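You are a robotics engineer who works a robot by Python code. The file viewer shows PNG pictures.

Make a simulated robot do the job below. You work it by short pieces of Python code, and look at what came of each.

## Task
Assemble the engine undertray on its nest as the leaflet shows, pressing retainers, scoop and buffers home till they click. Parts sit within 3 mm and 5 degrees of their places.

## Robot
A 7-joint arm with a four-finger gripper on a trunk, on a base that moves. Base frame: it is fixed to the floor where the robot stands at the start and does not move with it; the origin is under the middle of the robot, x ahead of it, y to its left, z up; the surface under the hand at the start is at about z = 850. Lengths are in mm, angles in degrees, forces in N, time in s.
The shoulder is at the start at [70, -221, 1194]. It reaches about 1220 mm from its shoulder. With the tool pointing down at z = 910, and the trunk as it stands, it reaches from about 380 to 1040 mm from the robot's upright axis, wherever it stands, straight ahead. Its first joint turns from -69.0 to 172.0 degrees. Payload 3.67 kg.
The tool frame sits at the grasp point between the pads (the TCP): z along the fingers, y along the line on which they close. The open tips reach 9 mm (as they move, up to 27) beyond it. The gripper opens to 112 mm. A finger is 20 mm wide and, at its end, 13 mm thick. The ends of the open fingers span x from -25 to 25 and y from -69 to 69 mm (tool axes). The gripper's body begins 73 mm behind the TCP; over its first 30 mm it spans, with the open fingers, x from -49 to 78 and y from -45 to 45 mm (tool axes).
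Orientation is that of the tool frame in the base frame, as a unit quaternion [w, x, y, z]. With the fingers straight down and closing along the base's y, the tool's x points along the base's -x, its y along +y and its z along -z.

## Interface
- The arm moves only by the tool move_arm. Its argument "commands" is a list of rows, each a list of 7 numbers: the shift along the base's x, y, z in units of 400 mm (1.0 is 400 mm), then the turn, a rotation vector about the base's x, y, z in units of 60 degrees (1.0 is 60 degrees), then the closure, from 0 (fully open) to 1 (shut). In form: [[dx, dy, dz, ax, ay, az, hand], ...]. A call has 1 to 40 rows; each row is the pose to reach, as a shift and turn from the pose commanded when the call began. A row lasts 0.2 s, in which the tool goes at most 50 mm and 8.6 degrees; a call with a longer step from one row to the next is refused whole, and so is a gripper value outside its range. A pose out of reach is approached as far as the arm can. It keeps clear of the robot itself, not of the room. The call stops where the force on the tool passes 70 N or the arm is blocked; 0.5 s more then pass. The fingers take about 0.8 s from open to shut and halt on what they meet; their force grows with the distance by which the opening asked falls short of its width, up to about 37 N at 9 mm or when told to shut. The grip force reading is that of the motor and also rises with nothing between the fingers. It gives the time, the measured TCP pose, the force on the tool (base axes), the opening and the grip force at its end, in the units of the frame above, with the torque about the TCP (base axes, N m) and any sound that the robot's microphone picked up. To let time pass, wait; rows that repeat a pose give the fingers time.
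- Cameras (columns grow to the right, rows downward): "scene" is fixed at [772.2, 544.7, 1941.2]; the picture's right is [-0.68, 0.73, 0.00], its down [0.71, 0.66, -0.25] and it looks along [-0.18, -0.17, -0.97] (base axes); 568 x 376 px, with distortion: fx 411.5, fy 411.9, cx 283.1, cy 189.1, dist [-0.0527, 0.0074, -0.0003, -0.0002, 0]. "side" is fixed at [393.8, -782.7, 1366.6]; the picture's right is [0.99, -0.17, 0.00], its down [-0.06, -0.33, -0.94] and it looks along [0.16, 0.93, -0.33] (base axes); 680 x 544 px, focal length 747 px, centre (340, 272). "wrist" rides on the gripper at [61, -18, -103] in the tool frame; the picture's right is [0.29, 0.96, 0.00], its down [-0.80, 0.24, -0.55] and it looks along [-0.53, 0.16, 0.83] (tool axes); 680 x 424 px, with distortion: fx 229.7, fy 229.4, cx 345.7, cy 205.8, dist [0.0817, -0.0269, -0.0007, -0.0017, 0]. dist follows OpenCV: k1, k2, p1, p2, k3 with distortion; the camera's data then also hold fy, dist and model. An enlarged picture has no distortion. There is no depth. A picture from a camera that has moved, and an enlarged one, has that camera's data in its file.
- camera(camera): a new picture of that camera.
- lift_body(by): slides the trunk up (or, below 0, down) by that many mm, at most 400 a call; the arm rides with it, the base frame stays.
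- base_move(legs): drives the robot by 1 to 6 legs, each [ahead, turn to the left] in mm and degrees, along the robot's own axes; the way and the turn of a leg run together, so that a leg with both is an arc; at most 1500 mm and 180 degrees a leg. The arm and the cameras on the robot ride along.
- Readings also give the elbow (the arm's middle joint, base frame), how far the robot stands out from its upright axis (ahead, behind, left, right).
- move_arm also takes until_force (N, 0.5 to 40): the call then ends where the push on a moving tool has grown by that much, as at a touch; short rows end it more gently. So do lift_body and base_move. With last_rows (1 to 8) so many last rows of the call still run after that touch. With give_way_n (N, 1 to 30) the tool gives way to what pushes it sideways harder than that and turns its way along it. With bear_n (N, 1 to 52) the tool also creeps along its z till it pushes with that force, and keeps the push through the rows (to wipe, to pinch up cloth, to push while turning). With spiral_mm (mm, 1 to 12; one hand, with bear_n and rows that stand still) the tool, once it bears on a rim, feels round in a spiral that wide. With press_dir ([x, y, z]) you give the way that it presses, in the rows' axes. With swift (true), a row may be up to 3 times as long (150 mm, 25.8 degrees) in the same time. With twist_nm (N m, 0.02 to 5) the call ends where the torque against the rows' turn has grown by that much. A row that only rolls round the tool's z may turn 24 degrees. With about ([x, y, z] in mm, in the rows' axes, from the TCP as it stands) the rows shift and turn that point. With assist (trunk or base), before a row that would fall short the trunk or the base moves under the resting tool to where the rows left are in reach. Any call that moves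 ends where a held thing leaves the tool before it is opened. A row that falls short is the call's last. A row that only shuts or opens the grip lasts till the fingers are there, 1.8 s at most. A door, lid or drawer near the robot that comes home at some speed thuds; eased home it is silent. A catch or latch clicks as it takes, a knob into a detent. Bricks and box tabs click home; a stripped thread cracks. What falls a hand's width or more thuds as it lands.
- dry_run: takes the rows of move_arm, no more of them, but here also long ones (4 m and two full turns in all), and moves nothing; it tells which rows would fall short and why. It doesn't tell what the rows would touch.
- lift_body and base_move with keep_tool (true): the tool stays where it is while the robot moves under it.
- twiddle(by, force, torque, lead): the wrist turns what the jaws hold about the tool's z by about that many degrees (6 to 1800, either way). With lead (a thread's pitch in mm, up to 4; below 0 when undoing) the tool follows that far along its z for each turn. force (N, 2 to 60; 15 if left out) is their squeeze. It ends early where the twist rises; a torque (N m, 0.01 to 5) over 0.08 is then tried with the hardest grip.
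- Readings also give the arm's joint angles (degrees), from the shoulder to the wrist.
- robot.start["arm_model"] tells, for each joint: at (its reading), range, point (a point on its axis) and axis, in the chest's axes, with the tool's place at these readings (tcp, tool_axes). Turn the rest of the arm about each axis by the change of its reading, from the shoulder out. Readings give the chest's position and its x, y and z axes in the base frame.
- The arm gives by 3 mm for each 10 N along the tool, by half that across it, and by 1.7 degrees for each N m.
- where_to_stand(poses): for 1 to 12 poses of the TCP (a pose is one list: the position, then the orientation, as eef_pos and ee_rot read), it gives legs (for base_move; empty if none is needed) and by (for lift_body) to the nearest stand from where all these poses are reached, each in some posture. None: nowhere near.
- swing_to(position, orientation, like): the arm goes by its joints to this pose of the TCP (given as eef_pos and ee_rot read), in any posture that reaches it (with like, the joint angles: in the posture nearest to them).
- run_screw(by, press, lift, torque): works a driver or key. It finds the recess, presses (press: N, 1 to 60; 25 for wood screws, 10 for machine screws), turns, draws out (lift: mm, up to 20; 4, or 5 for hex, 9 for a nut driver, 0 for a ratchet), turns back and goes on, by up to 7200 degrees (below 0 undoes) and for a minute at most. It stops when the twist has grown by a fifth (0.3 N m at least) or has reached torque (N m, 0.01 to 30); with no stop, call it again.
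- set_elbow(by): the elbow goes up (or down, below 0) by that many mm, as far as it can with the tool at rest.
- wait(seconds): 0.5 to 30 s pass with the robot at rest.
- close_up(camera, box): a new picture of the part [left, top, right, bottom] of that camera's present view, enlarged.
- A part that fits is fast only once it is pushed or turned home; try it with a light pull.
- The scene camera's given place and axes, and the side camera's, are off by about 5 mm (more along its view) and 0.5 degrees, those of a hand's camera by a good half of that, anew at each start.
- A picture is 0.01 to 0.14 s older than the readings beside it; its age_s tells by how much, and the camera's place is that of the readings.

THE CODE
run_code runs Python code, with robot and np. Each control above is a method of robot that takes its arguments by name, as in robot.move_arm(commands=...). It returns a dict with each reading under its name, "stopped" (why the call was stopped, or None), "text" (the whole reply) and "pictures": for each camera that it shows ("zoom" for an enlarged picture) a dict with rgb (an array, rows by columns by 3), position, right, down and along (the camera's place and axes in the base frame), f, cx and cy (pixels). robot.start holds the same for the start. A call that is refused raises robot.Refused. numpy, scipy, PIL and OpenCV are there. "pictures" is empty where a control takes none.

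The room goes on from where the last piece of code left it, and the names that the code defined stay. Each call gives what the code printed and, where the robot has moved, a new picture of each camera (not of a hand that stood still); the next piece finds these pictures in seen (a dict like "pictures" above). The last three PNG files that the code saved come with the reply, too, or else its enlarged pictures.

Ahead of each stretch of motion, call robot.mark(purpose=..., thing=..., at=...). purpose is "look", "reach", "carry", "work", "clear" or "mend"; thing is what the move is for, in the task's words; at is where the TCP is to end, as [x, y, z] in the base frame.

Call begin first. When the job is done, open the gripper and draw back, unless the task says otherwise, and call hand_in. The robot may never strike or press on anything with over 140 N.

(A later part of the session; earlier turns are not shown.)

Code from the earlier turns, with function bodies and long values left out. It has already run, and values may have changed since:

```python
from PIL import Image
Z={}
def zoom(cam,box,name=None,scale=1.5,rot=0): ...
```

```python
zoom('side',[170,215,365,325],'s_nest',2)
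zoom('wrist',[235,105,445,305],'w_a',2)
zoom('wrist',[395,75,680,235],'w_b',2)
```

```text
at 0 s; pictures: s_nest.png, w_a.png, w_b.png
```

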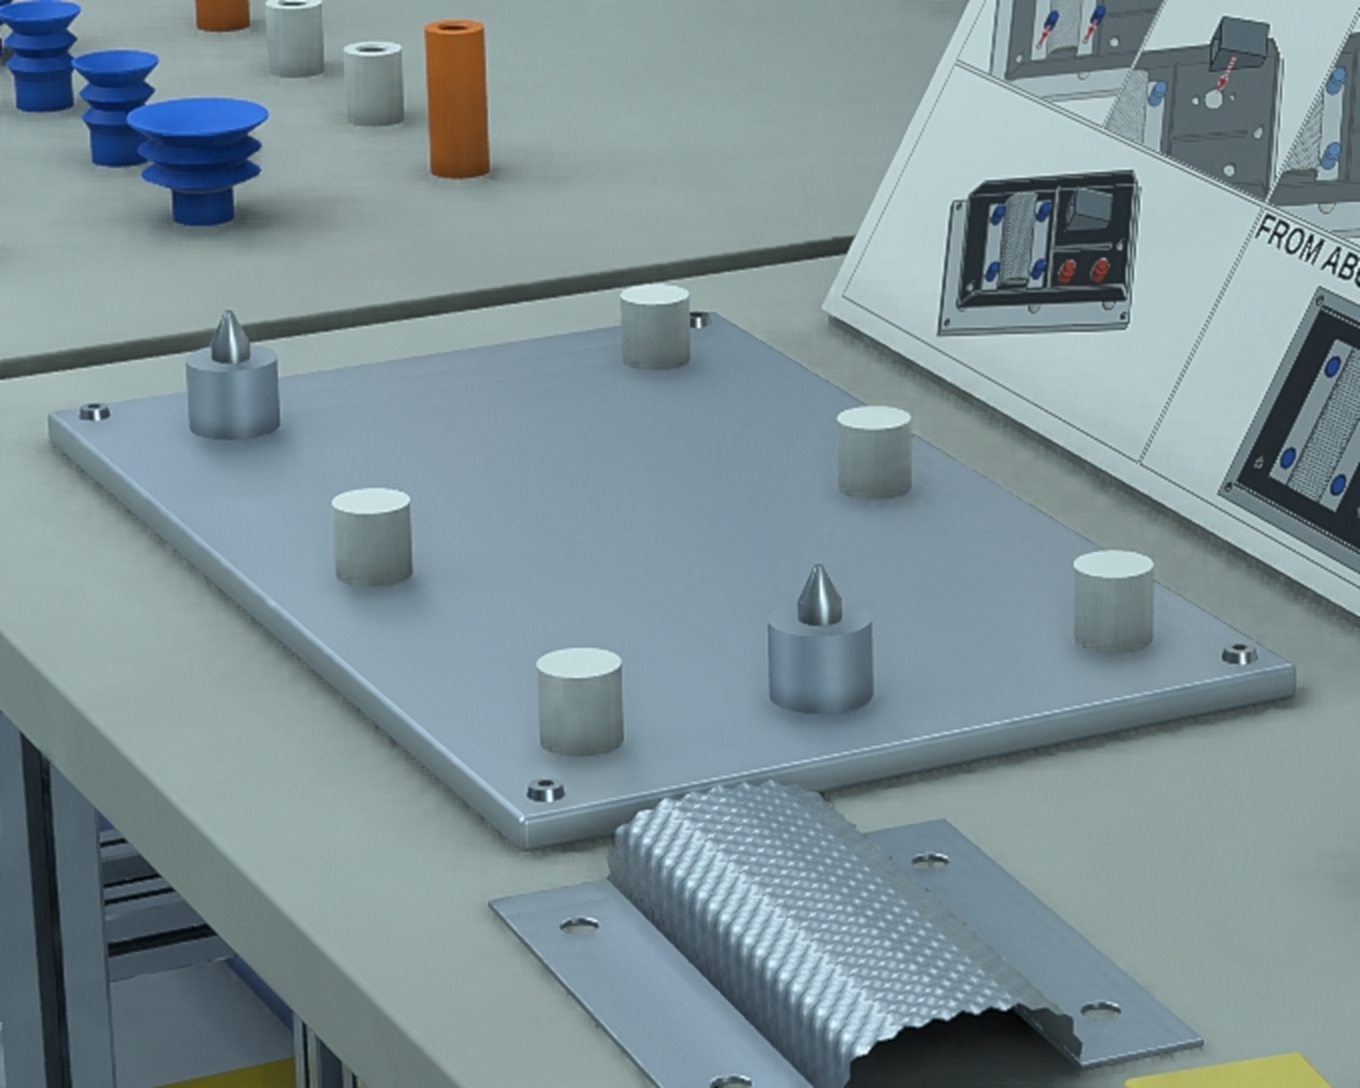

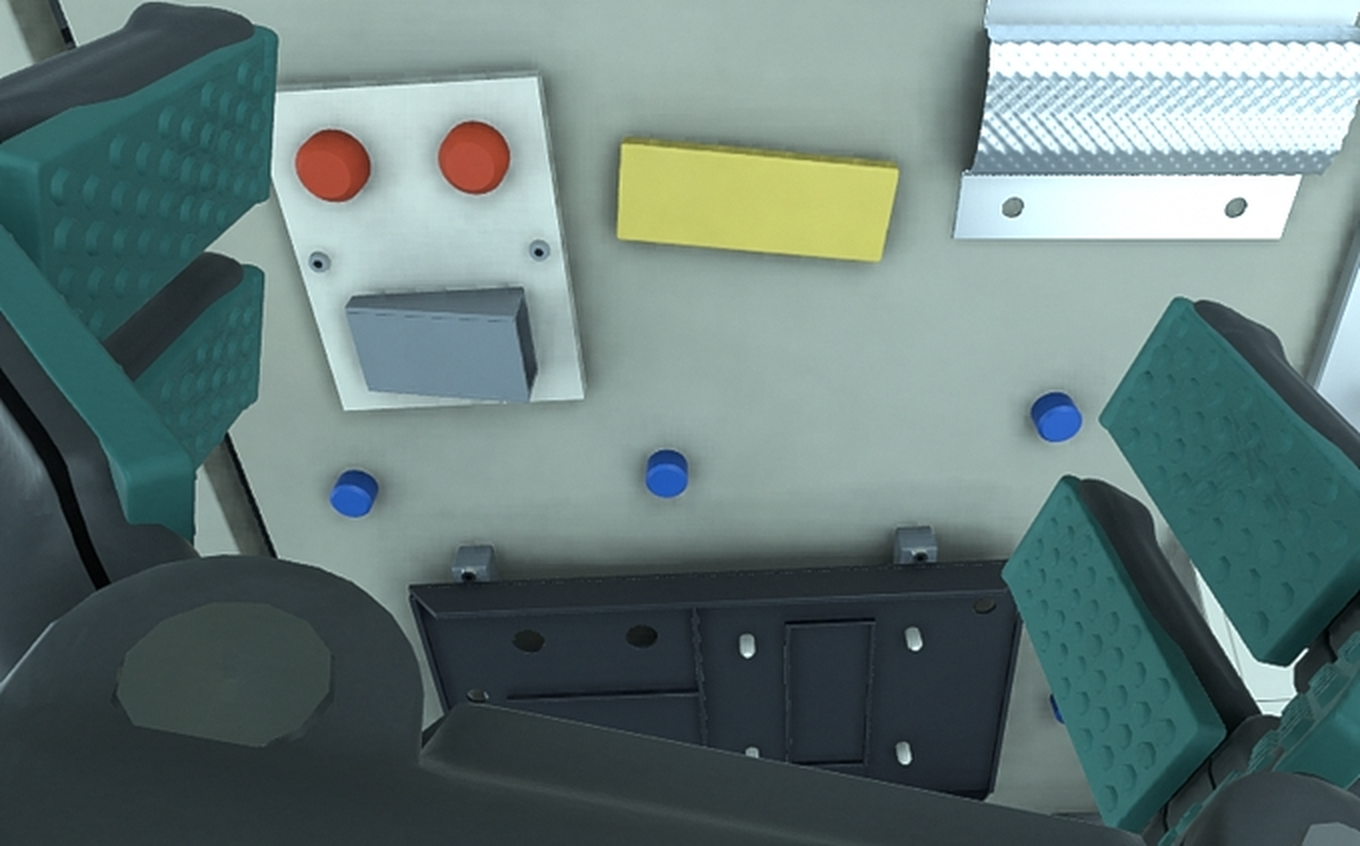

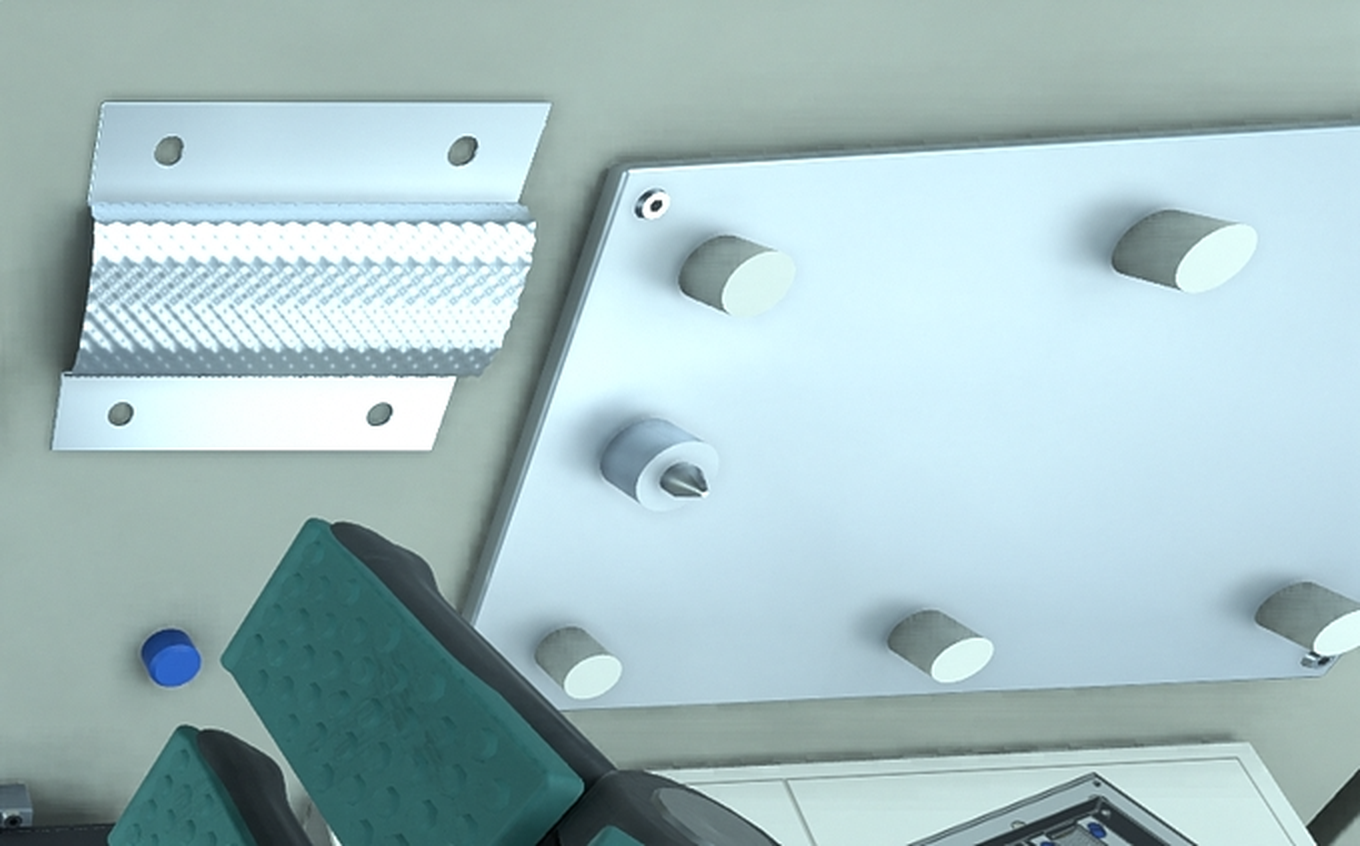

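```python
from scipy.spatial.transform import Rotation as Rot
from scipy.optimize import least_squares
np.set_printoptions(precision=2,suppress=True,linewidth=160)
SC={'s':2,'c':2.4,'w':2}
obs={
's_tray':{'stNL':(287,389),'stFL':(519,337),'stFM':(717,429),'stNM':(477,487),'bhL':(596,599),'bhR':(754,683),'phR':(968,701),'scB':(921,572),'scM':(852,539),'scS':(993,606),'R1':(692,913),'R2':(273,668),'R4':(289,304),'rbNR':(682,757),'hbR':(218,1009)},
's_holder':{'R2':(944,146),'B1':(546,631),'B2':(331,464),'hbL':(491,419),'hbR':(858,690),'hcNR':(492,868),'hcFR':(1298,609),'hcNL':(74,521)},
's_shield':{'R3':(1148,255),'shNL':(149,376),'shFL':(563,299),'shNR':(328,563),'shFR':(765,477),'nbNR':(109,209),'nbFR':(929,49),'npNR':(149,66),'B2':(1228,899)},
's_nest':{'nbNR':(546,784),'nbFR':(1239,649),'nbNL':(94,407),'npNR':(579,663),'npNM':(371,500),'npFR':(1113,563),'npFM':(874,417),'npFL':(655,294),'pinR':(819,566),'pinL':(228,312),'shNL':(579,925),'shFL':(930,860),'shFR':(1100,1010)},
'c_tray':{'stNM':(758,349),'stNL':(962,440),'stFM':(648,575),'stFL':(855,671),'bhL':(640,283),'bhR':(504,222),'phR':(374,283),'phL':(1068,438),'scB':(459,473),'scM':(518,499),'scS':(400,445),'R2':(799,89),'R3':(1241,218),'R4':(1114,750),'rbNR':(507,92),'rbNL':(1023,318)},
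'c_parts':{'B1':(347,144),'B2':(476,197),'hbR':(261,228),'hbL':(475,317),'R1':(67,498),'R2':(438,648),'R3':(914,787),'shNR':(1049,320),'shNL':(1265,421),'shFR':(948,513),'shFL':(1168,619),'hcNR':(323,72),'hcNL':(574,175),'hcFR':(154,388),'hcFL':(414,501)},
'c_nest':{'nbNR':(399,82),'nbNL':(1134,383),'nbFR':(234,489),'nbFL':(997,819),'npNR':(448,142),'npNM':(755,270),'npFR':(321,464),'npFM':(637,600),'npFL':(967,729),'pinR':(398,274),'pinL':(1074,420),'shFL':(201,174)},
'w_a':{'B1':(327,172),'B2':(472,164),'hbR':(318,263),'hbL':(539,251),'R1':(352,499),'R2':(667,479),'R3':(1060,422),'shFR':(1012,207),'shFL':(1236,207),'hcNL':(539,76),'hcFL':(583,398),'hcFR':(344,409),'rbNR':(469,576),'rbNL':(920,557),'bhR':(528,640),'bhL':(641,636),'phR':(477,695),'phL':(985,606),'stNM':(748,653),'stNL':(915,647),'stFL':(906,761)},
'w_b':{'shNR':(169,150),'shNL':(463,150),'shFR':(120,413),'shFL':(380,413),'nbNR':(656,205),'npNR':(758,283),'npNM':(1216,257),'npFR':(594,676),'npFM':(962,659),'pinR':(705,492),'R3':(174,666)},
}
def camkey(n): return {'s':'side','c':'scene','w':'wrist'}[n[0]]
def Rc(z): 
    M=np.array([z['right'],z['down'],z['along']]).T
    U,_,Vt=np.linalg.svd(M); return U@Vt
CORR={'side':np.zeros(6),'scene':np.zeros(6),'wrist':np.zeros(6)}  # in camera axes: shift mm, rot deg
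def campose(z,cam,corr=None):
    c=(corr or CORR)[cam]; R=Rc(z)
    return np.array(z['position'])+R@c[:3], R@Rot.from_rotvec(np.radians(c[3:])).as_matrix()
def proj(z,cam,P,corr=None):
    p,R=campose(z,cam,corr); q=(np.asarray(P,float)-p)@R
    return np.stack([z['cx']+z['f']*q[...,0]/q[...,2], z['cy']+z.get('fy',z['f'])*q[...,1]/q[...,2]],-1)
def ray(z,cam,uv,corr=None):
    p,R=campose(z,cam,corr); d=R@np.array([(uv[0]-z['cx'])/z['f'],(uv[1]-z['cy'])/z.get('fy',z['f']),1]); return p,d/np.linalg.norm(d)
def onz(z,cam,uv,h):
    p,d=ray(z,cam,uv); return p+d*(h-p[2])/d[2]
def tri(rays):
    A=np.zeros((3,3));b=np.zeros(3)
    for p,d in rays:
        M=np.eye(3)-np.outer(d,d);A+=M;b+=M@p
    return np.linalg.solve(A,b)
OBS=[(n,k,np.array(uv)/SC[n[0]]) for n,o in obs.items() for k,uv in o.items()]
def bundle(OBS,extra=None,sig=0.7):
    names=sorted({k for n,k,uv in OBS if len({tuple(np.round(Z[m]['position'],0)) for m,kk,_ in OBS if kk==k})>1})
    P0=np.array([tri([ray(Z[n],camkey(n),uv) for n,kk,uv in OBS if kk==k]) for k in names])
    idx={k:i for i,k in enumerate(names)}
    use=[o for o in OBS if o[1] in idx]
    groups={}
    for n,k,uv in use: groups.setdefault(n,[]).append((idx[k],uv))
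    groups={n:(np.array([g[0] for g in G]),np.array([g[1] for g in G])) for n,G in groups.items()}
    pri={'side':np.array([3,3,5,.3,.3,.3]),'scene':np.array([3,3,5,.3,.3,.3]),'wrist':np.array([1.7,1.7,2.7,.18,.18,.18])}
    def unpack(x): return {'side':x[:6],'scene':x[6:12],'wrist':x[12:18]},x[18:].reshape(-1,3)
    def res(x):
        c,P=unpack(x); r=[((proj(Z[n],camkey(n),P[I],c)-U)/sig).ravel() for n,(I,U) in groups.items()]
        r+= [c[k]/pri[k] for k in c]
        if extra: r.append(np.array(extra({k:P[i] for k,i in idx.items()})))
        return np.concatenate(r)
    s=least_squares(res,np.r_[CORR['side'],CORR['scene'],CORR['wrist'],P0.ravel()],loss='soft_l1',f_scale=2)
    c,P=unpack(s.x)
    cov=np.linalg.inv(s.jac.T@s.jac); sd=np.sqrt(np.diag(cov))
    for n,(I,U) in groups.items():
        e=proj(Z[n],camkey(n),P[I],c)-U
        bad=[(names[i],np.round(ee,1)) for i,ee in zip(I,e) if np.linalg.norm(ee)>2.5*sig]
        if len(groups)<14 or bad: print(n,'rms',np.sqrt((e**2).mean()).round(2),bad)
    print(c); print('sd',sd[:18])
    return c,{k:P[i] for k,i in idx.items()},{k:sd[18+3*i:21+3*i] for k,i in idx.items()}
def level(P):
    r=[]
    for g in (['R1','R2','R3','R4'],['npNR','npNM','npFR','npFM','npFL'],['nbNR','nbNL','nbFR'],['shNR','shNL','shFR','shFL'],['bhL','bhR','phR','phL','scB','scM','scS']):
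        g=[k for k in g if k in P]
        m=np.mean([P[k][2] for k in g]); r+=[(P[k][2]-m)/0.2 for k in g]
    return r
c,P,SD=bundle(OBS,level)
for k in P: print(k,P[k],SD[k])
```

```text
s_tray rms 0.2 []
s_holder rms 0.09 []
s_shield rms 0.41 []
s_nest rms 0.21 []
c_tray rms 0.2 []
c_parts rms 0.27 []
c_nest rms 0.36 []
w_a rms 0.42 []
w_b rms 0.32 []
{'side': array([-1.  ,  1.78, -4.49, -0.16,  0.09, -0.39]), 'scene': array([-2.24, -1.51,  4.03,  0.26, -0.47, -0.17]), 'wrist': array([ 1.38,  1.05, -0.3 , -0.15, -0.05, -0.06])}
sd [2.24 2.18 4.24 0.06 0.11 0.08 2.53 2.61 3.73 0.15 0.13 0.12 1.66 1.57 2.05 0.12 0.1  0.1 ]
B1 [629.75  43.6  871.43] [1.94 1.92 2.71]
B2 [609.06 100.74 871.42] [1.93 1.89 2.7 ]
R1 [815.04  67.68 858.21] [2.38 2.   2.78]
R2 [753.37 224.83 858.24] [2.26 1.98 2.77]
R3 [661.57 404.68 858.35] [2.21 2.27 2.78]
R4 [855.74 518.58 858.2 ] [2.78 2.7  2.79]
bhL [858.64 238.95 866.62] [2.56 2.08 2.77]
bhR [881.04 177.21 866.63] [2.59 2.04 2.77]
hbL [644.63 134.34 858.87] [2.01 1.91 2.76]
hbR [679.08  39.64 858.87] [2.03 1.96 2.75]
hcFL [717.4  171.66 855.21] [2.24 1.98 3.09]
hcFR [757.99  57.78 855.77] [2.21 1.99 2.78]
hcNL [570.42 118.28 854.81] [1.9  1.9  2.77]
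hcNR [611.92   4.64 855.34] [1.93 2.04 2.81]
nbFR [638.74 541.57 856.45] [2.33 2.7  2.81]
nbNL [320.71 808.28 856.44] [2.67 3.75 2.82]
nbNR [443.74 471.03 856.5 ] [2.13 2.46 2.81]
npFL [499.84 841.04 875.77] [2.6  3.82 2.77]
npFM [555.52 702.62 875.78] [2.42 3.26 2.77]
npFR [606.48 562.78 875.8 ] [2.3  2.74 2.76]
npNM [404.11 647.59 875.76] [2.35 3.08 2.76]
npNR [455.14 507.16 875.76] [2.15 2.55 2.75]
phL [779.58 417.72 866.65] [2.49 2.36 2.78]
phR [936.46 156.67 866.63] [2.76 2.08 2.78]
pinL [364.63 790.72 890.68] [2.58 3.68 2.8 ]
pinR [521.31 531.28 890.79] [2.18 2.64 2.71]
rbNL [756.87 368.32 866.91] [2.41 2.24 2.99]
rbNR [841.51 136.19 866.78] [2.47 2.02 2.77]
scB [964.73 242.34 866.6 ] [2.9  2.18 2.78]
scM [954.81 268.49 866.64] [2.88 2.2  2.78]
scS [974.38 215.63 866.62] [2.92 2.16 2.78]
shFL [538.58 431.16 845.72] [2.11 2.33 2.81]
shFR [567.59 334.26 845.67] [2.04 2.09 2.8 ]
shNL [447.9  403.63 845.72] [2.06 2.27 2.81]
shNR [476.98 307.28 845.72] [1.98 2.04 2.8 ]
stFL [904.62 421.65 878.79] [2.82 2.42 2.82]
stFM [937.13 332.62 878.69] [2.85 2.27 2.8 ]
stNL [810.2  387.14 878.81] [2.52 2.29 2.78]
stNM [842.58 298.43 878.81] [2.55 2.14 2.76]
at 0 s; pictures: none, as the robot has not moved
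```

```python
CORR=c
TH=np.radians(19.95); U=np.array([np.cos(TH),np.sin(TH),0]); V=np.array([-np.sin(TH),np.cos(TH),0]); W=np.array([0,0,1.])
def T(p): return np.array([np.dot(p,U),np.dot(p,V),p[2]])
def B(u,v,z): return u*U+v*V+z*W
for k in P: print(k,T(P[k]))
def t2(*a): return tri([ray(Z[n],camkey(n),np.array(uv)/SC[n[0]]) for n,uv in a])
def oz(n,uv,h): return onz(Z[n],camkey(n),np.array(uv)/SC[n[0]],h)
def vert(n,uv,xy):
    p,d=ray(Z[n],camkey(n),np.array(uv)/SC[n[0]]); t=np.dot(np.array(xy[:2])-p[:2],d[:2])/np.dot(d[:2],d[:2]); return p+t*d
def onu(n,uv,u):
    p,d=ray(Z[n],camkey(n),np.array(uv)/SC[n[0]]); return p+d*(u-p@U)/(d@U)
print('table',T(vert('s_holder',(491,937),P['hcNR'])))
print('pad', [T(t2(('s_shield',a),('c_parts',b),('w_a',c_))) for a,b,c_ in [((1030,838),(614,264),(622,143)),((1256,797),(555,345),(617,239)),((998,526),(797,492),(881,262)),((792,562),(855,408),(899,168))]])
print('scoop top',[T(t2(('s_holder',a),('c_parts',b))) for a,b in [((620,280),(422,323)),((836,219),(377,420)),((1136,516),(211,363)),((912,584),(258,267))]])
print('tray corners',[T(oz('s_tray',a,866.6)) for a in [(55,395),(793,800),(1296,648)]],[T(oz('c_tray',a,866.6)) for a in [(430,74),(1146,389),(942,851),(202,503)]])
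zoom('side',[275,100,345,200],'s_fing',2)
zoom('wrist',[80,90,600,340],'w_fing',2)
zoom('scene',[195,20,295,115],'c_fing',2.4)
```

```text
B1 [ 606.84 -173.89  871.43]
B2 [ 606.88 -113.12  871.42]
R1 [ 789.23 -214.47  858.21]
R2 [784.87 -45.71 858.24]
R3 [759.95 154.67 858.35]
R4 [981.32 195.48 858.2 ]
bhL [888.64 -68.36 866.62]
bhR [ 888.63 -134.03  866.63]
hbL [651.78 -93.67 858.87]
hbR [ 651.85 -194.44  858.87]
hcFL [732.92 -83.42 855.21]
hcFR [ 732.22 -204.31  855.77]
hcNL [576.55 -83.45 854.81]
hcNR [ 576.78 -204.43  855.34]
nbFR [785.19 291.13 856.45]
nbNL [577.25 650.35 856.44]
nbNR [577.83 291.36 856.5 ]
npFL [756.81 620.02 875.77]
npFM [761.92 470.92 875.78]
npFR [762.11 322.07 875.8 ]
npNM [600.82 470.85 875.76]
npNR [600.87 321.43 875.76]
phL [875.32 126.66 866.65]
phR [ 933.72 -172.25  866.63]
pinL [612.54 618.86 890.68]
pinR [671.3  321.53 890.79]
rbNL [837.12  87.97 866.91]
rbNR [ 837.48 -159.1   866.78]
scB [ 989.52 -101.37  866.6 ]
scM [989.12 -73.4  866.64]
scS [ 989.48 -129.77  866.62]
shFL [653.37 221.52 845.72]
shFR [647.57 120.54 845.67]
shNL [558.74 226.59 845.72]
shNR [553.2  126.1  845.72]
stFL [994.2   87.7  878.79]
stFM [994.39  -7.09 878.69]
stNL [893.67  87.47 878.81]
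stNM [893.84  -6.97 878.81]
table [ 577.02 -204.6   843.52]
pad [array([606.13, -51.61, 854.61]), array([648.95, -58.48, 855.26]), array([666.82,  60.9 , 855.19]), array([623.96,  67.39, 854.17])]
scoop top [array([ 669.05, -104.37,  885.34]), array([ 713.92, -103.1 ,  885.32]), array([ 715.24, -183.2 ,  866.83]), array([ 669.79, -184.19,  867.44])]
tray corners [array([841.07, 145.1 , 866.6 ]), array([ 845.92, -192.43,  866.6 ]), array([1045.04, -193.68,  866.6 ])] [array([ 843.88, -194.29,  866.6 ]), array([843.53, 148.04, 866.6 ]), array([1044.16,  148.39,  866.6 ]), array([1043.47, -194.21,  866.6 ])]
at 0 s; pictures: s_fing.png, w_fing.png, c_fing.png
```

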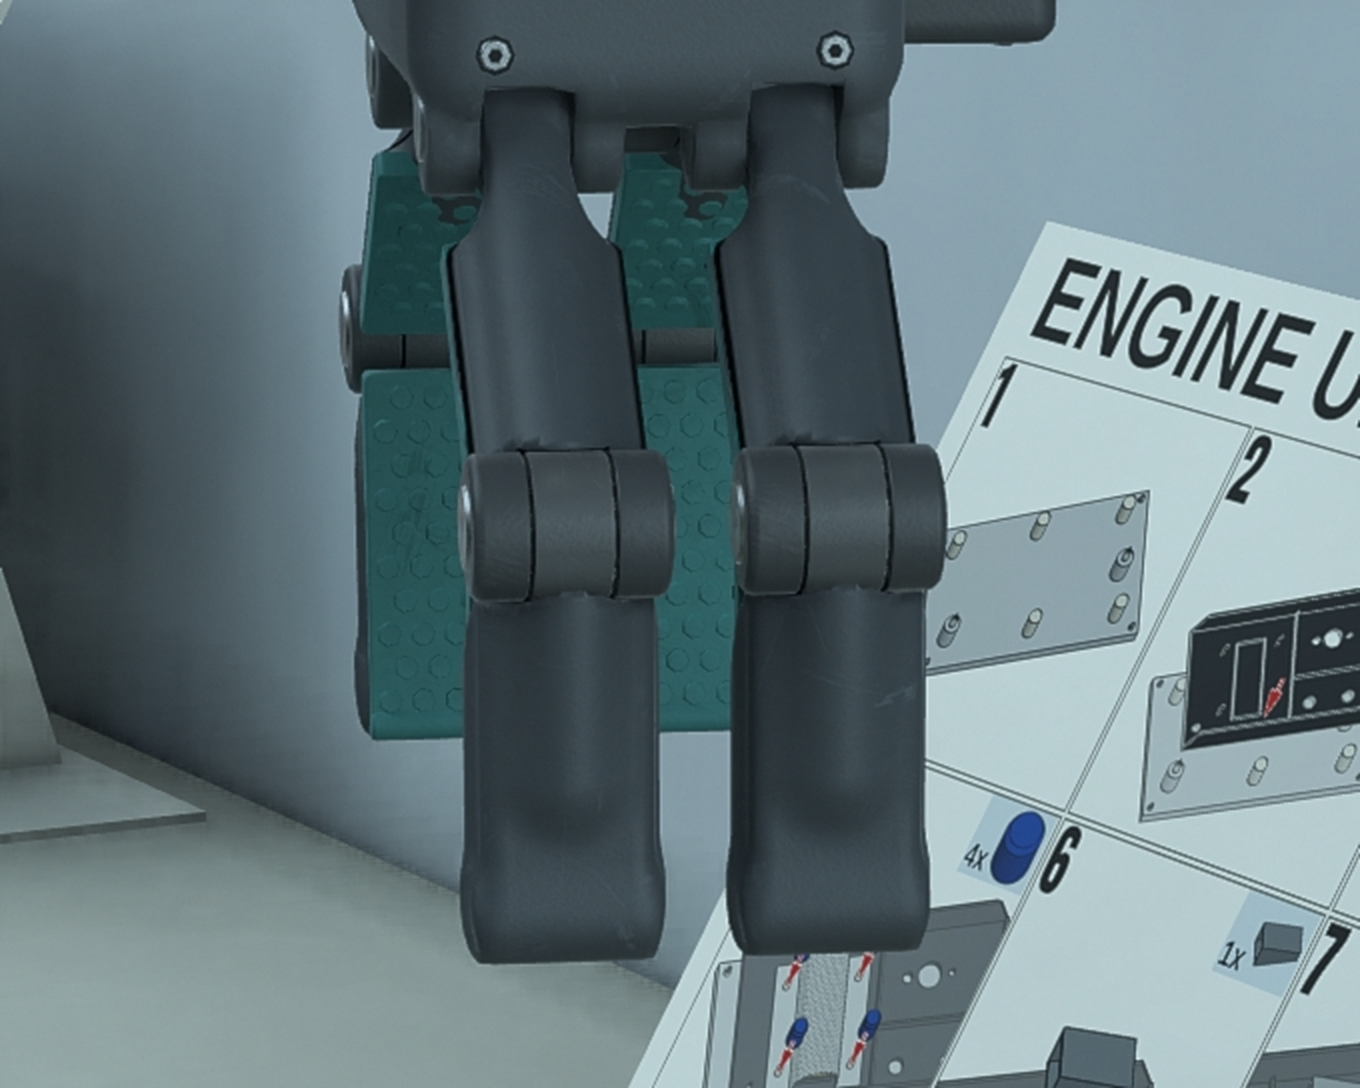

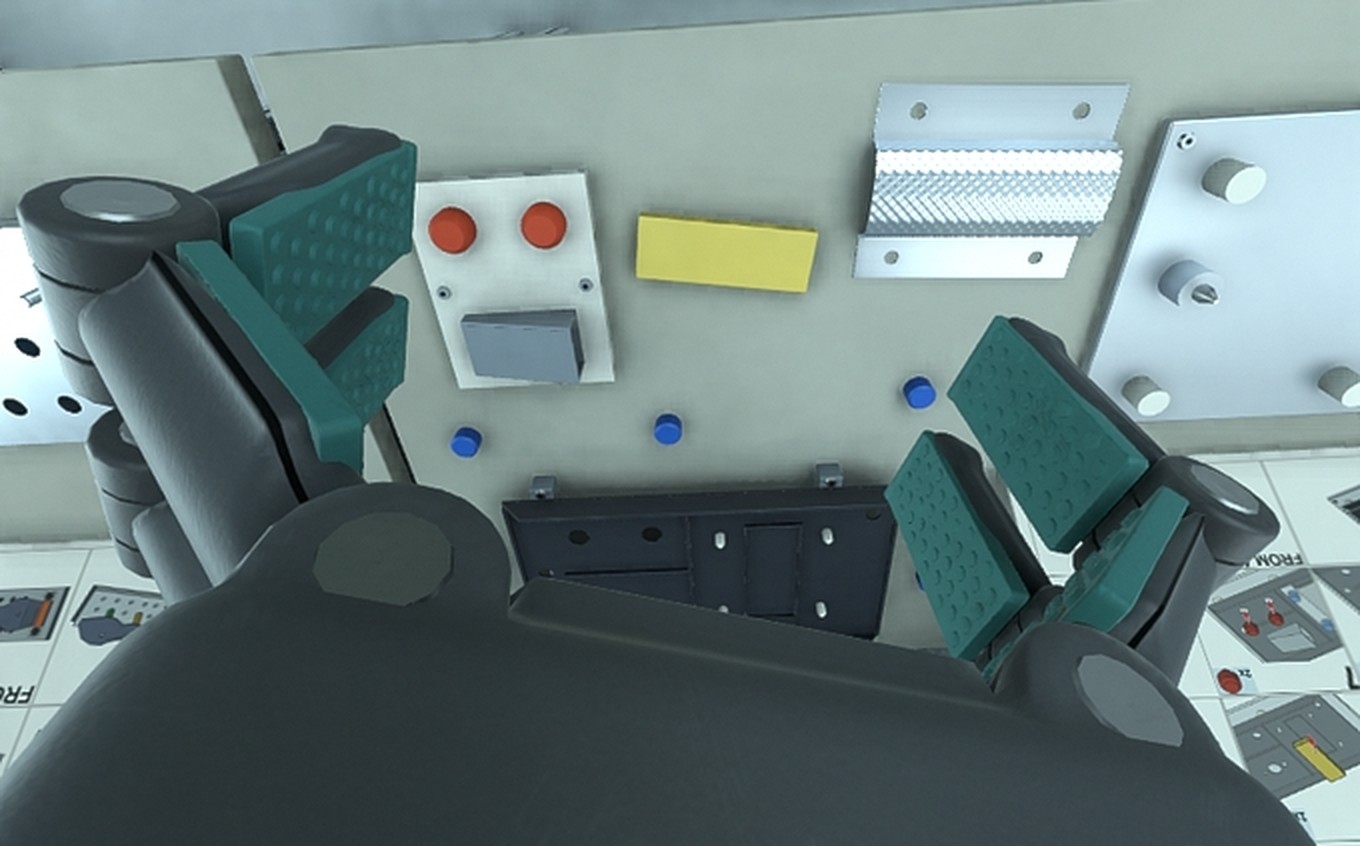

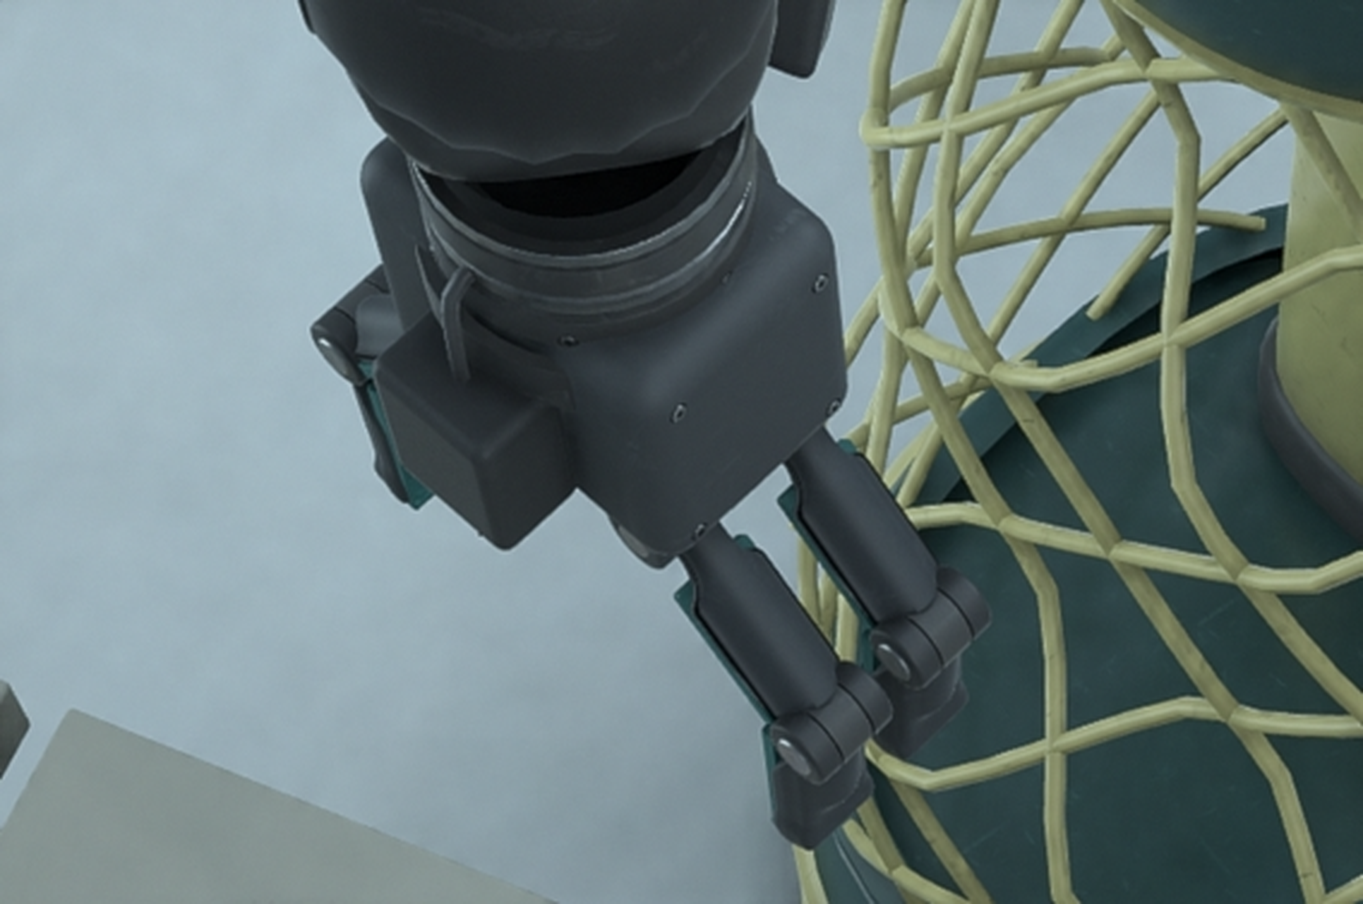

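```python
def Rtool(az):  # tool x azimuth in the bench frame (deg), tool z down
    a=np.radians(az)+TH; x=np.array([np.cos(a),np.sin(a),0]); z=np.array([0,0,-1.]); return np.array([x,np.cross(z,x),z]).T
def quat(R):
    q=Rot.from_matrix(R).as_quat(); return [q[3],q[0],q[1],q[2]]
def Rq(q): return Rot.from_quat([q[1],q[2],q[3],q[0]]).as_matrix()
poses=[(845,-23,905,-90),(582,471,920,-90),(636,5,880,-98),(681,534,920,-180),(603,174,880,-93),(789,-214,880,-90),(981,195,880,-90),(731,596,920,-90),(631,596,980,-90),(607,-174,890,-90),(726,392,920,-90),(607,-113,980,-90)]
r=robot.where_to_stand(poses=[list(map(float,list(B(*p[:3]))+quat(Rtool(p[3])))) for p in poses]); print(r['text'])
print('bench front',T(oz('c_parts',(850,120),843.5)),T(oz('c_nest',(1337,308),843.5)))
print('bench back',T(oz('c_tray',(300,712),843.5)))
print('leaflet foot',T(oz('c_nest',(78,555),846)),T(oz('s_nest',(826,310),846)))
print('leaflet top',T(tri([ray(Z['c_tray'],'scene',np.array((1168,875))/2.4),ray(robot.start['pictures']['side'],'side',(457,149))])))
print('near wall top',T(onu('s_tray',(745,703),844)),T(onu('s_tray',(96,352),844)),'bottom',T(onu('s_tray',(793,806),844)),T(onu('s_tray',(55,399),844)))
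print('far wall top',T(onu('s_tray',(1251,557),1044)),T(onu('s_tray',(554,255),1044)),T(onu('s_tray',(1296,655),1044)))
zoom('side',[520,310,655,390],'s_t2',2)
zoom('side',[240,300,350,360],'s_sh2',2)
zoom('scene',[160,222,255,322],'c_t2',2.4)
```

```text
legs: [[0.0, -90.0], [-375.0, 0.0], [0.0, 105.0]]
by: 0.0
bench front [502.48  11.04 843.5 ] [501.51 732.04 843.5 ]
bench back [1104.59 -123.34  843.5 ]
leaflet foot [839.79 237.76 846.  ] [840.17 665.29 846.  ]
leaflet top [ 991.32  238.31 1111.25]
near wall top [ 844.   -173.48  887.84] [844.   127.13 887.76] bottom [ 844.   -194.42  866.19] [844.   149.03 863.2 ]
far wall top [1044.   -174.76  888.49] [1044.    127.18  887.65] [1044.   -194.8   865.05]
at 0 s; pictures: scene, wrist, side, s_t2.png, s_sh2.png, c_t2.png
```

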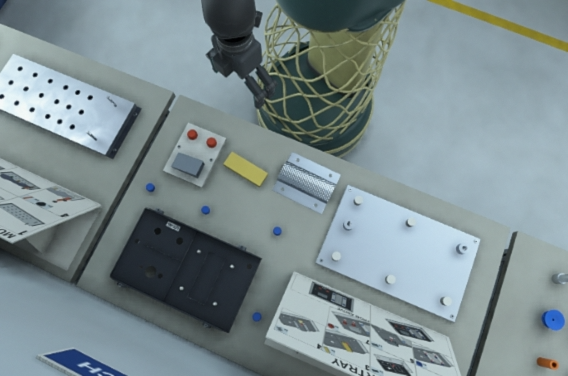

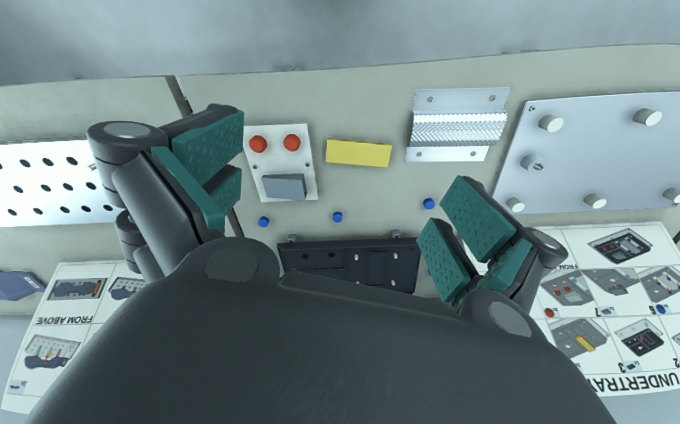

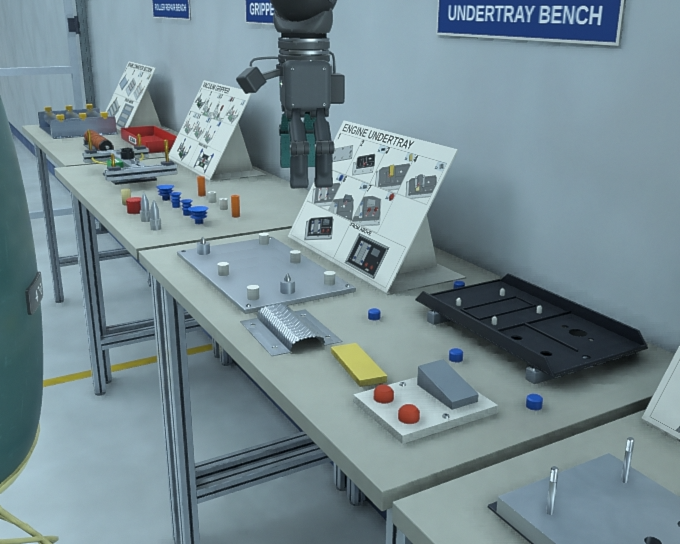

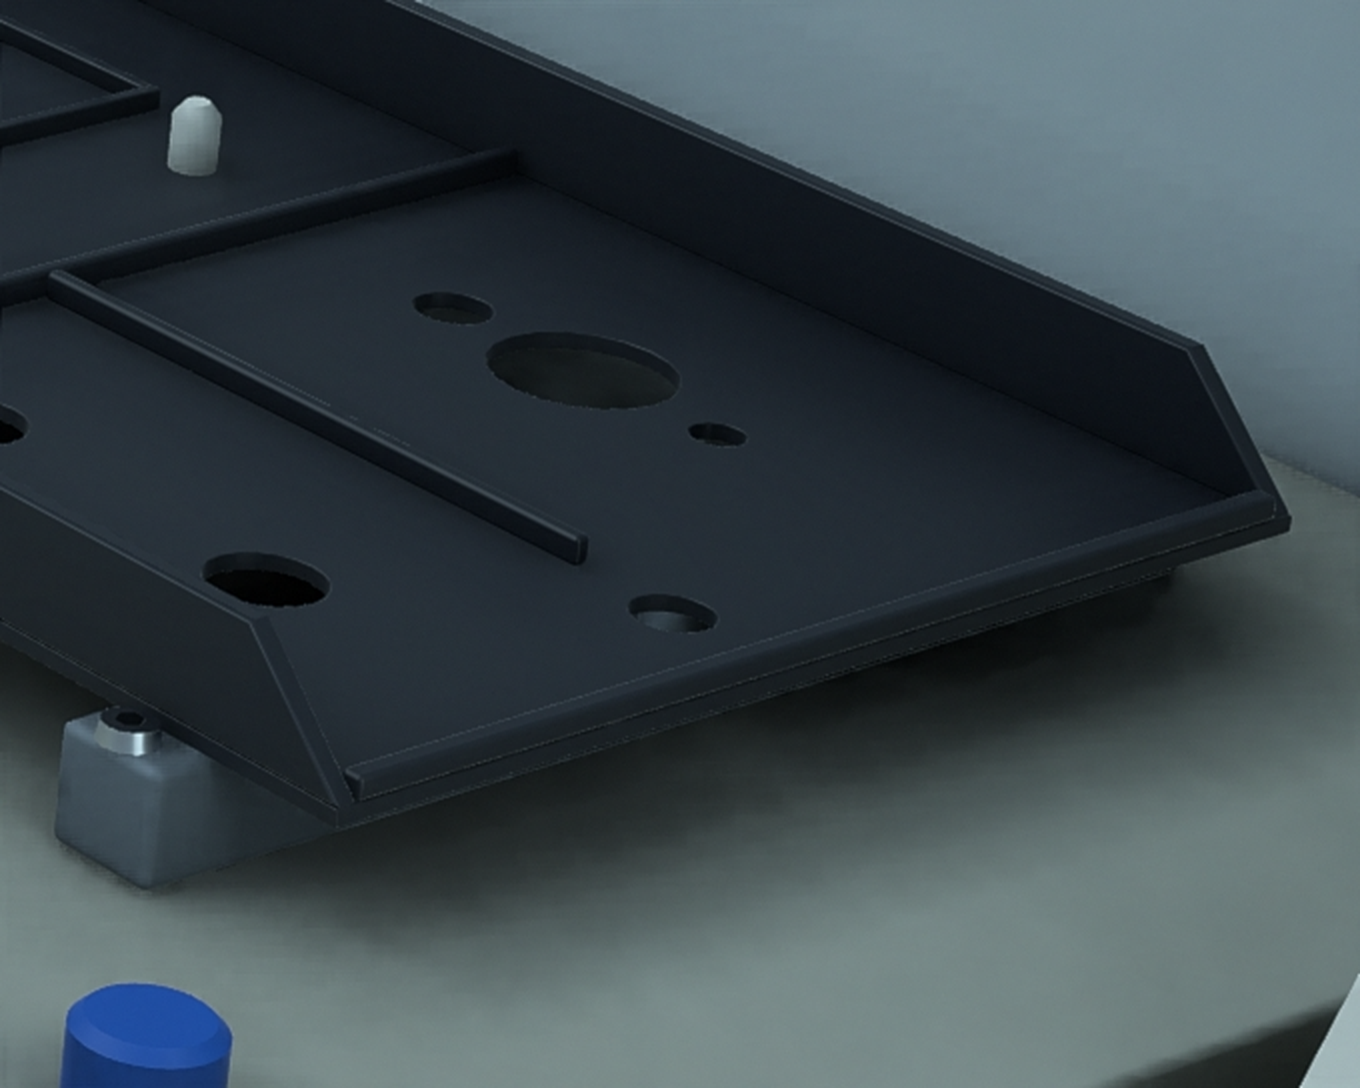

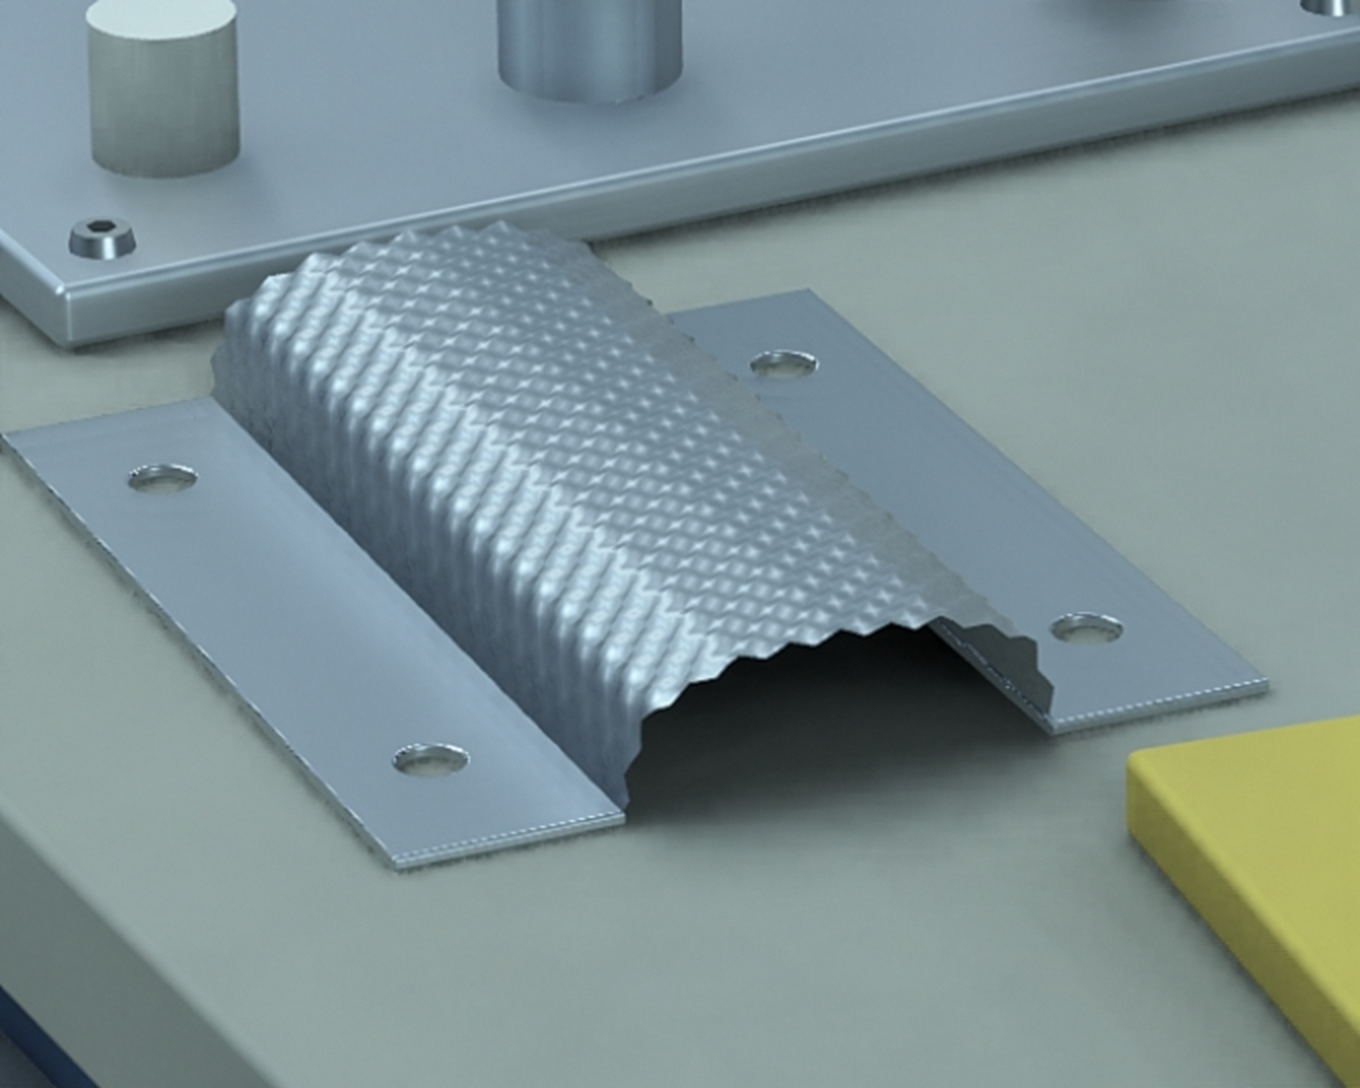

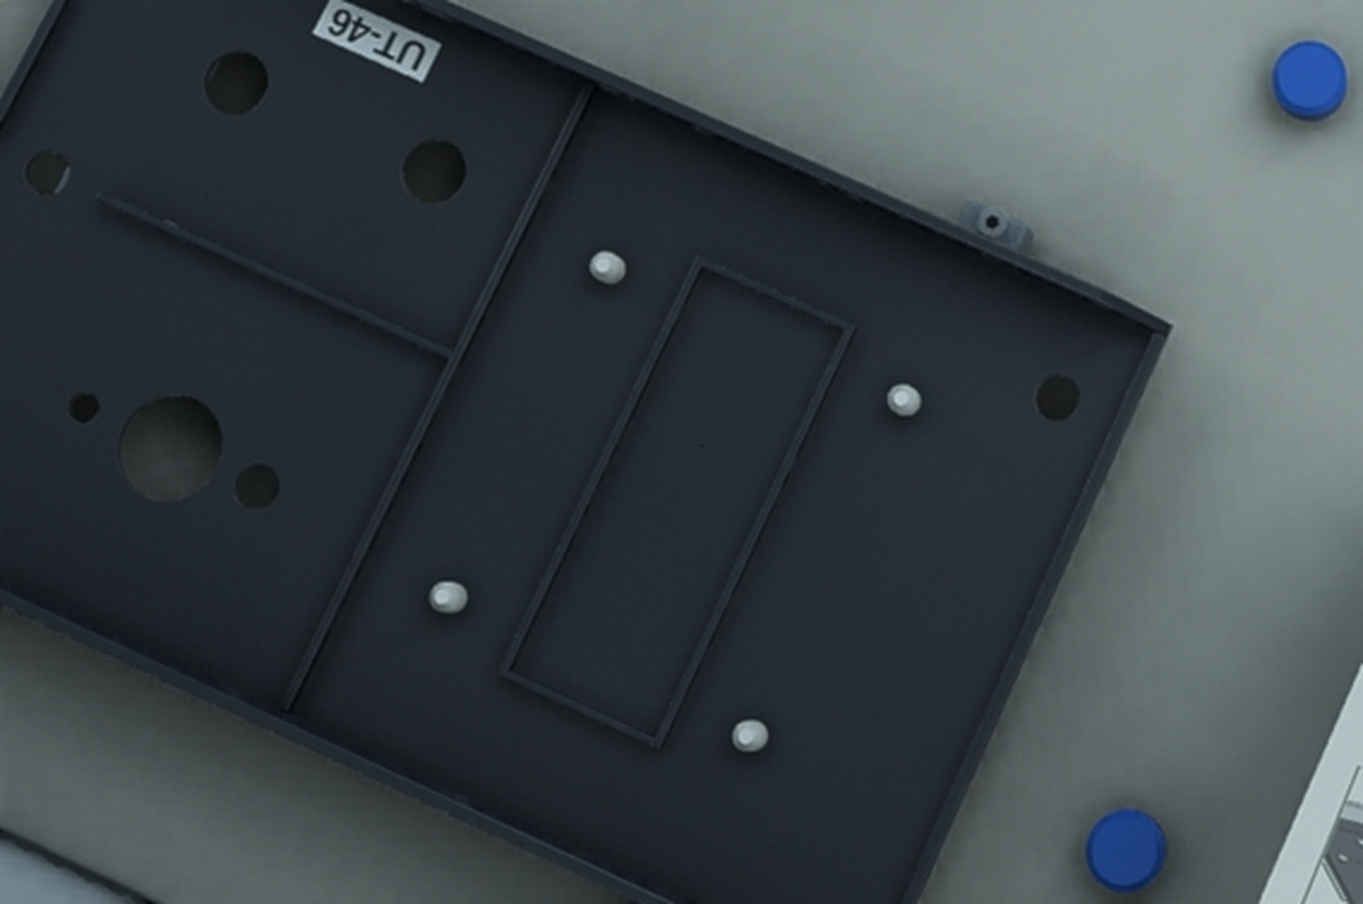

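```python
def test_stand(x,y,h,poses=poses):
    Rz=Rot.from_euler('z',-h,degrees=True).as_matrix()
    L=[list(map(float,list(Rz@(B(*p[:3])-np.array([x,y,0])))+quat(Rz@Rtool(p[3])))) for p in poses]
    r=robot.where_to_stand(poses=L); return r['text'].replace('\n',' ')
for st in [(0,0,45),(0,0,55),(0,0,65),(0,0,75),(0,0,90),(60,140,65),(50,200,75),(40,230,80),(130,75,60)]:
    print(st,T(np.array([st[0],st[1],0])),test_stand(*st))
```

```text
(0, 0, 45) [0. 0. 0.] legs: [[0.0, 45.0], [106.1, 0.0], [0.0, -30.0]] by: 0.0
(0, 0, 55) [0. 0. 0.] legs: [[0.0, 45.0], [106.1, 0.0], [0.0, -45.0]] by: 0.0
(0, 0, 65) [0. 0. 0.] legs: [[0.0, 45.0], [106.1, 0.0], [0.0, -45.0]] by: 0.0
(0, 0, 75) [0. 0. 0.] legs: [] by: 0.0
(0, 0, 90) [0. 0. 0.] legs: [] by: 0.0
(60, 140, 65) [104.17 111.13   0.  ] legs: [[0.0, -45.0], [-106.1, 0.0], [0.0, 45.0]] by: 0.0
(50, 200, 75) [115.24 170.94   0.  ] legs: [[0.0, -45.0], [-106.1, 0.0], [0.0, 45.0]] by: 0.0
(40, 230, 80) [116.08 202.55   0.  ] legs: [[0.0, -90.0], [-150.0, 0.0], [0.0, 90.0]] by: 0.0
(130, 75, 60) [147.79  26.14   0.  ] legs: [[0.0, -90.0], [-150.0, 0.0], [0.0, 90.0]] by: 0.0
at 0 s; pictures: scene, wrist, side
```

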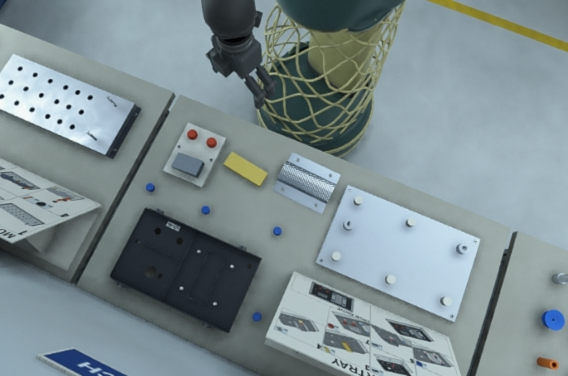

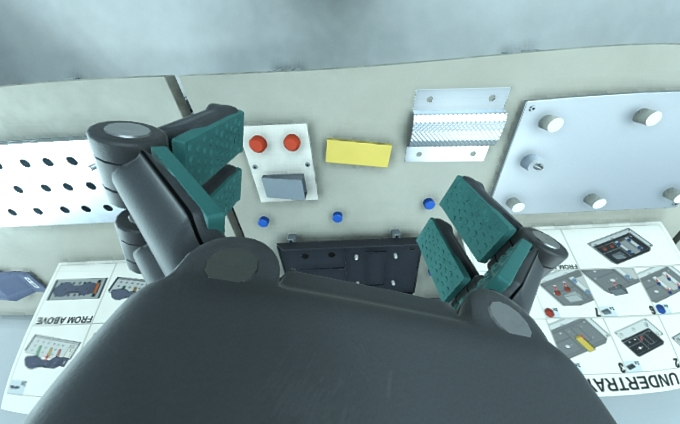

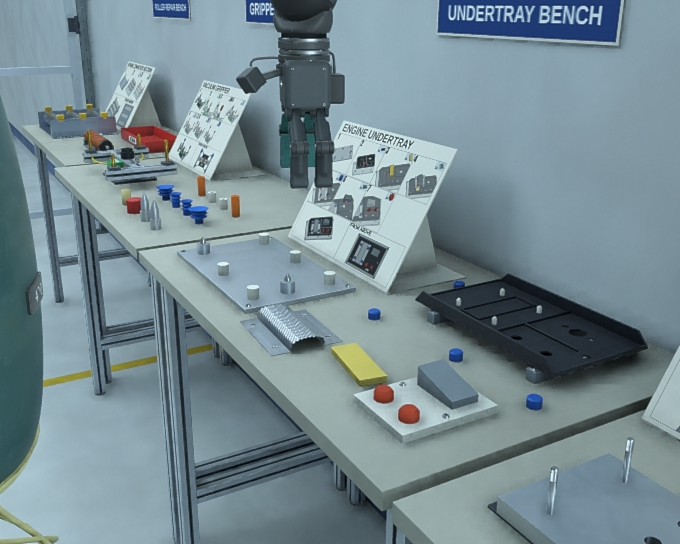

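```python
AM=robot.start['arm_model']; at=np.array(AM['at']); rng=np.array(AM['range']); pts=np.array(AM['point']); axs=np.array(AM['axis'])
def fk(q):
    R=np.eye(3); t=np.zeros(3); el=None
    for i in range(7):
        if i==3: el=R@pts[3]+t
        Ri=Rot.from_rotvec(axs[i]/np.linalg.norm(axs[i])*np.radians(q[i]-at[i])).as_matrix()
        t=R@(pts[i]-Ri@pts[i])+t; R=R@Ri
    return R@np.array(AM['tcp'])+t, R@np.array(AM['tool_axes']).T, el
mid=rng.mean(1); half=(rng[:,1]-rng[:,0])/2
def ik(p,R,st,q0):
    Rz=Rot.from_euler('z',-st[2],degrees=True).as_matrix(); pc=Rz@(p-np.array([st[0],st[1],1193.6])); Rr=Rz@R
    def f(q):
        a,b,_=fk(q); return np.r_[(a-pc),300*Rot.from_matrix(b@Rr.T).as_rotvec(),1.0*((q-mid)/half)**3]
    s=least_squares(f,q0,bounds=(rng[:,0],rng[:,1]),max_nfev=150); return s.x,np.linalg.norm(s.fun[:6]),T(Rz.T@fk(s.x)[2]+np.array([st[0],st[1],1193.6]))
for st in [(0,0,80)]:
    print(st); q=at.copy()
    for p in [(537,-15,1167,-200)]+poses:
        q,e,el=ik(B(*p[:3]),Rtool(p[3]),st,q); print(p,q.round(0),round(e,1),el.round(0))
```

```text
(0, 0, 80)
(537, -15, 1167, -200) [156. -21. -75. 144.  35. -56. -16.] 10.5 [ 205.  211. 1644.]
(845, -23, 905, -90) [ 140.   26.  -53.  112.   39.  -30. -120.] 0.0 [ 602.   91. 1527.]
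(582, 471, 920, -90) [133.  32.  22. 110. -60. -44.  13.] 0.0 [ 631.  125. 1473.]
(636, 5, 880, -98) [154.  29. -46. 139.  10.  -3. -84.] 0.0 [ 574.    1. 1579.]
(681, 534, 920, -180) [128.  27.  18.  93. -45. -46.  84.] 0.0 [ 618.  174. 1455.]
(603, 174, 880, -93) [144.  17. -24. 136.  12.  -6. -68.] 0.0 [ 526.  140. 1576.]
(789, -214, 880, -90) [ 151.   38.  -70.  116.   40.  -25. -141.] 0.0 [ 628.  -54. 1526.]
(981, 195, 880, -90) [125.  25. -36.  83.  25. -42. -89.] 0.0 [ 633.  173. 1433.]
(731, 596, 920, -90) [119.  29.  27.  78. -48. -56.  -9.] 0.0 [ 641.  195. 1393.]
(631, 596, 980, -90) [121.  34.  42.  90. -61. -64.   8.] 0.0 [ 658.  158. 1400.]
(607, -174, 890, -90) [114.  20. -73. 141. -85.  57.  -8.] 0.0 [ 628.  226. 1378.]
(726, 392, 920, -90) [ 128.   -8.  -33.  105. -131.   41.   93.] 0.0 [ 394.  347. 1487.]
(607, -113, 980, -90) [120.   6. -80. 143. -99.  59.   6.] 0.0 [ 527.  295. 1444.]
at 0 s; pictures: none, as the robot has not moved
```

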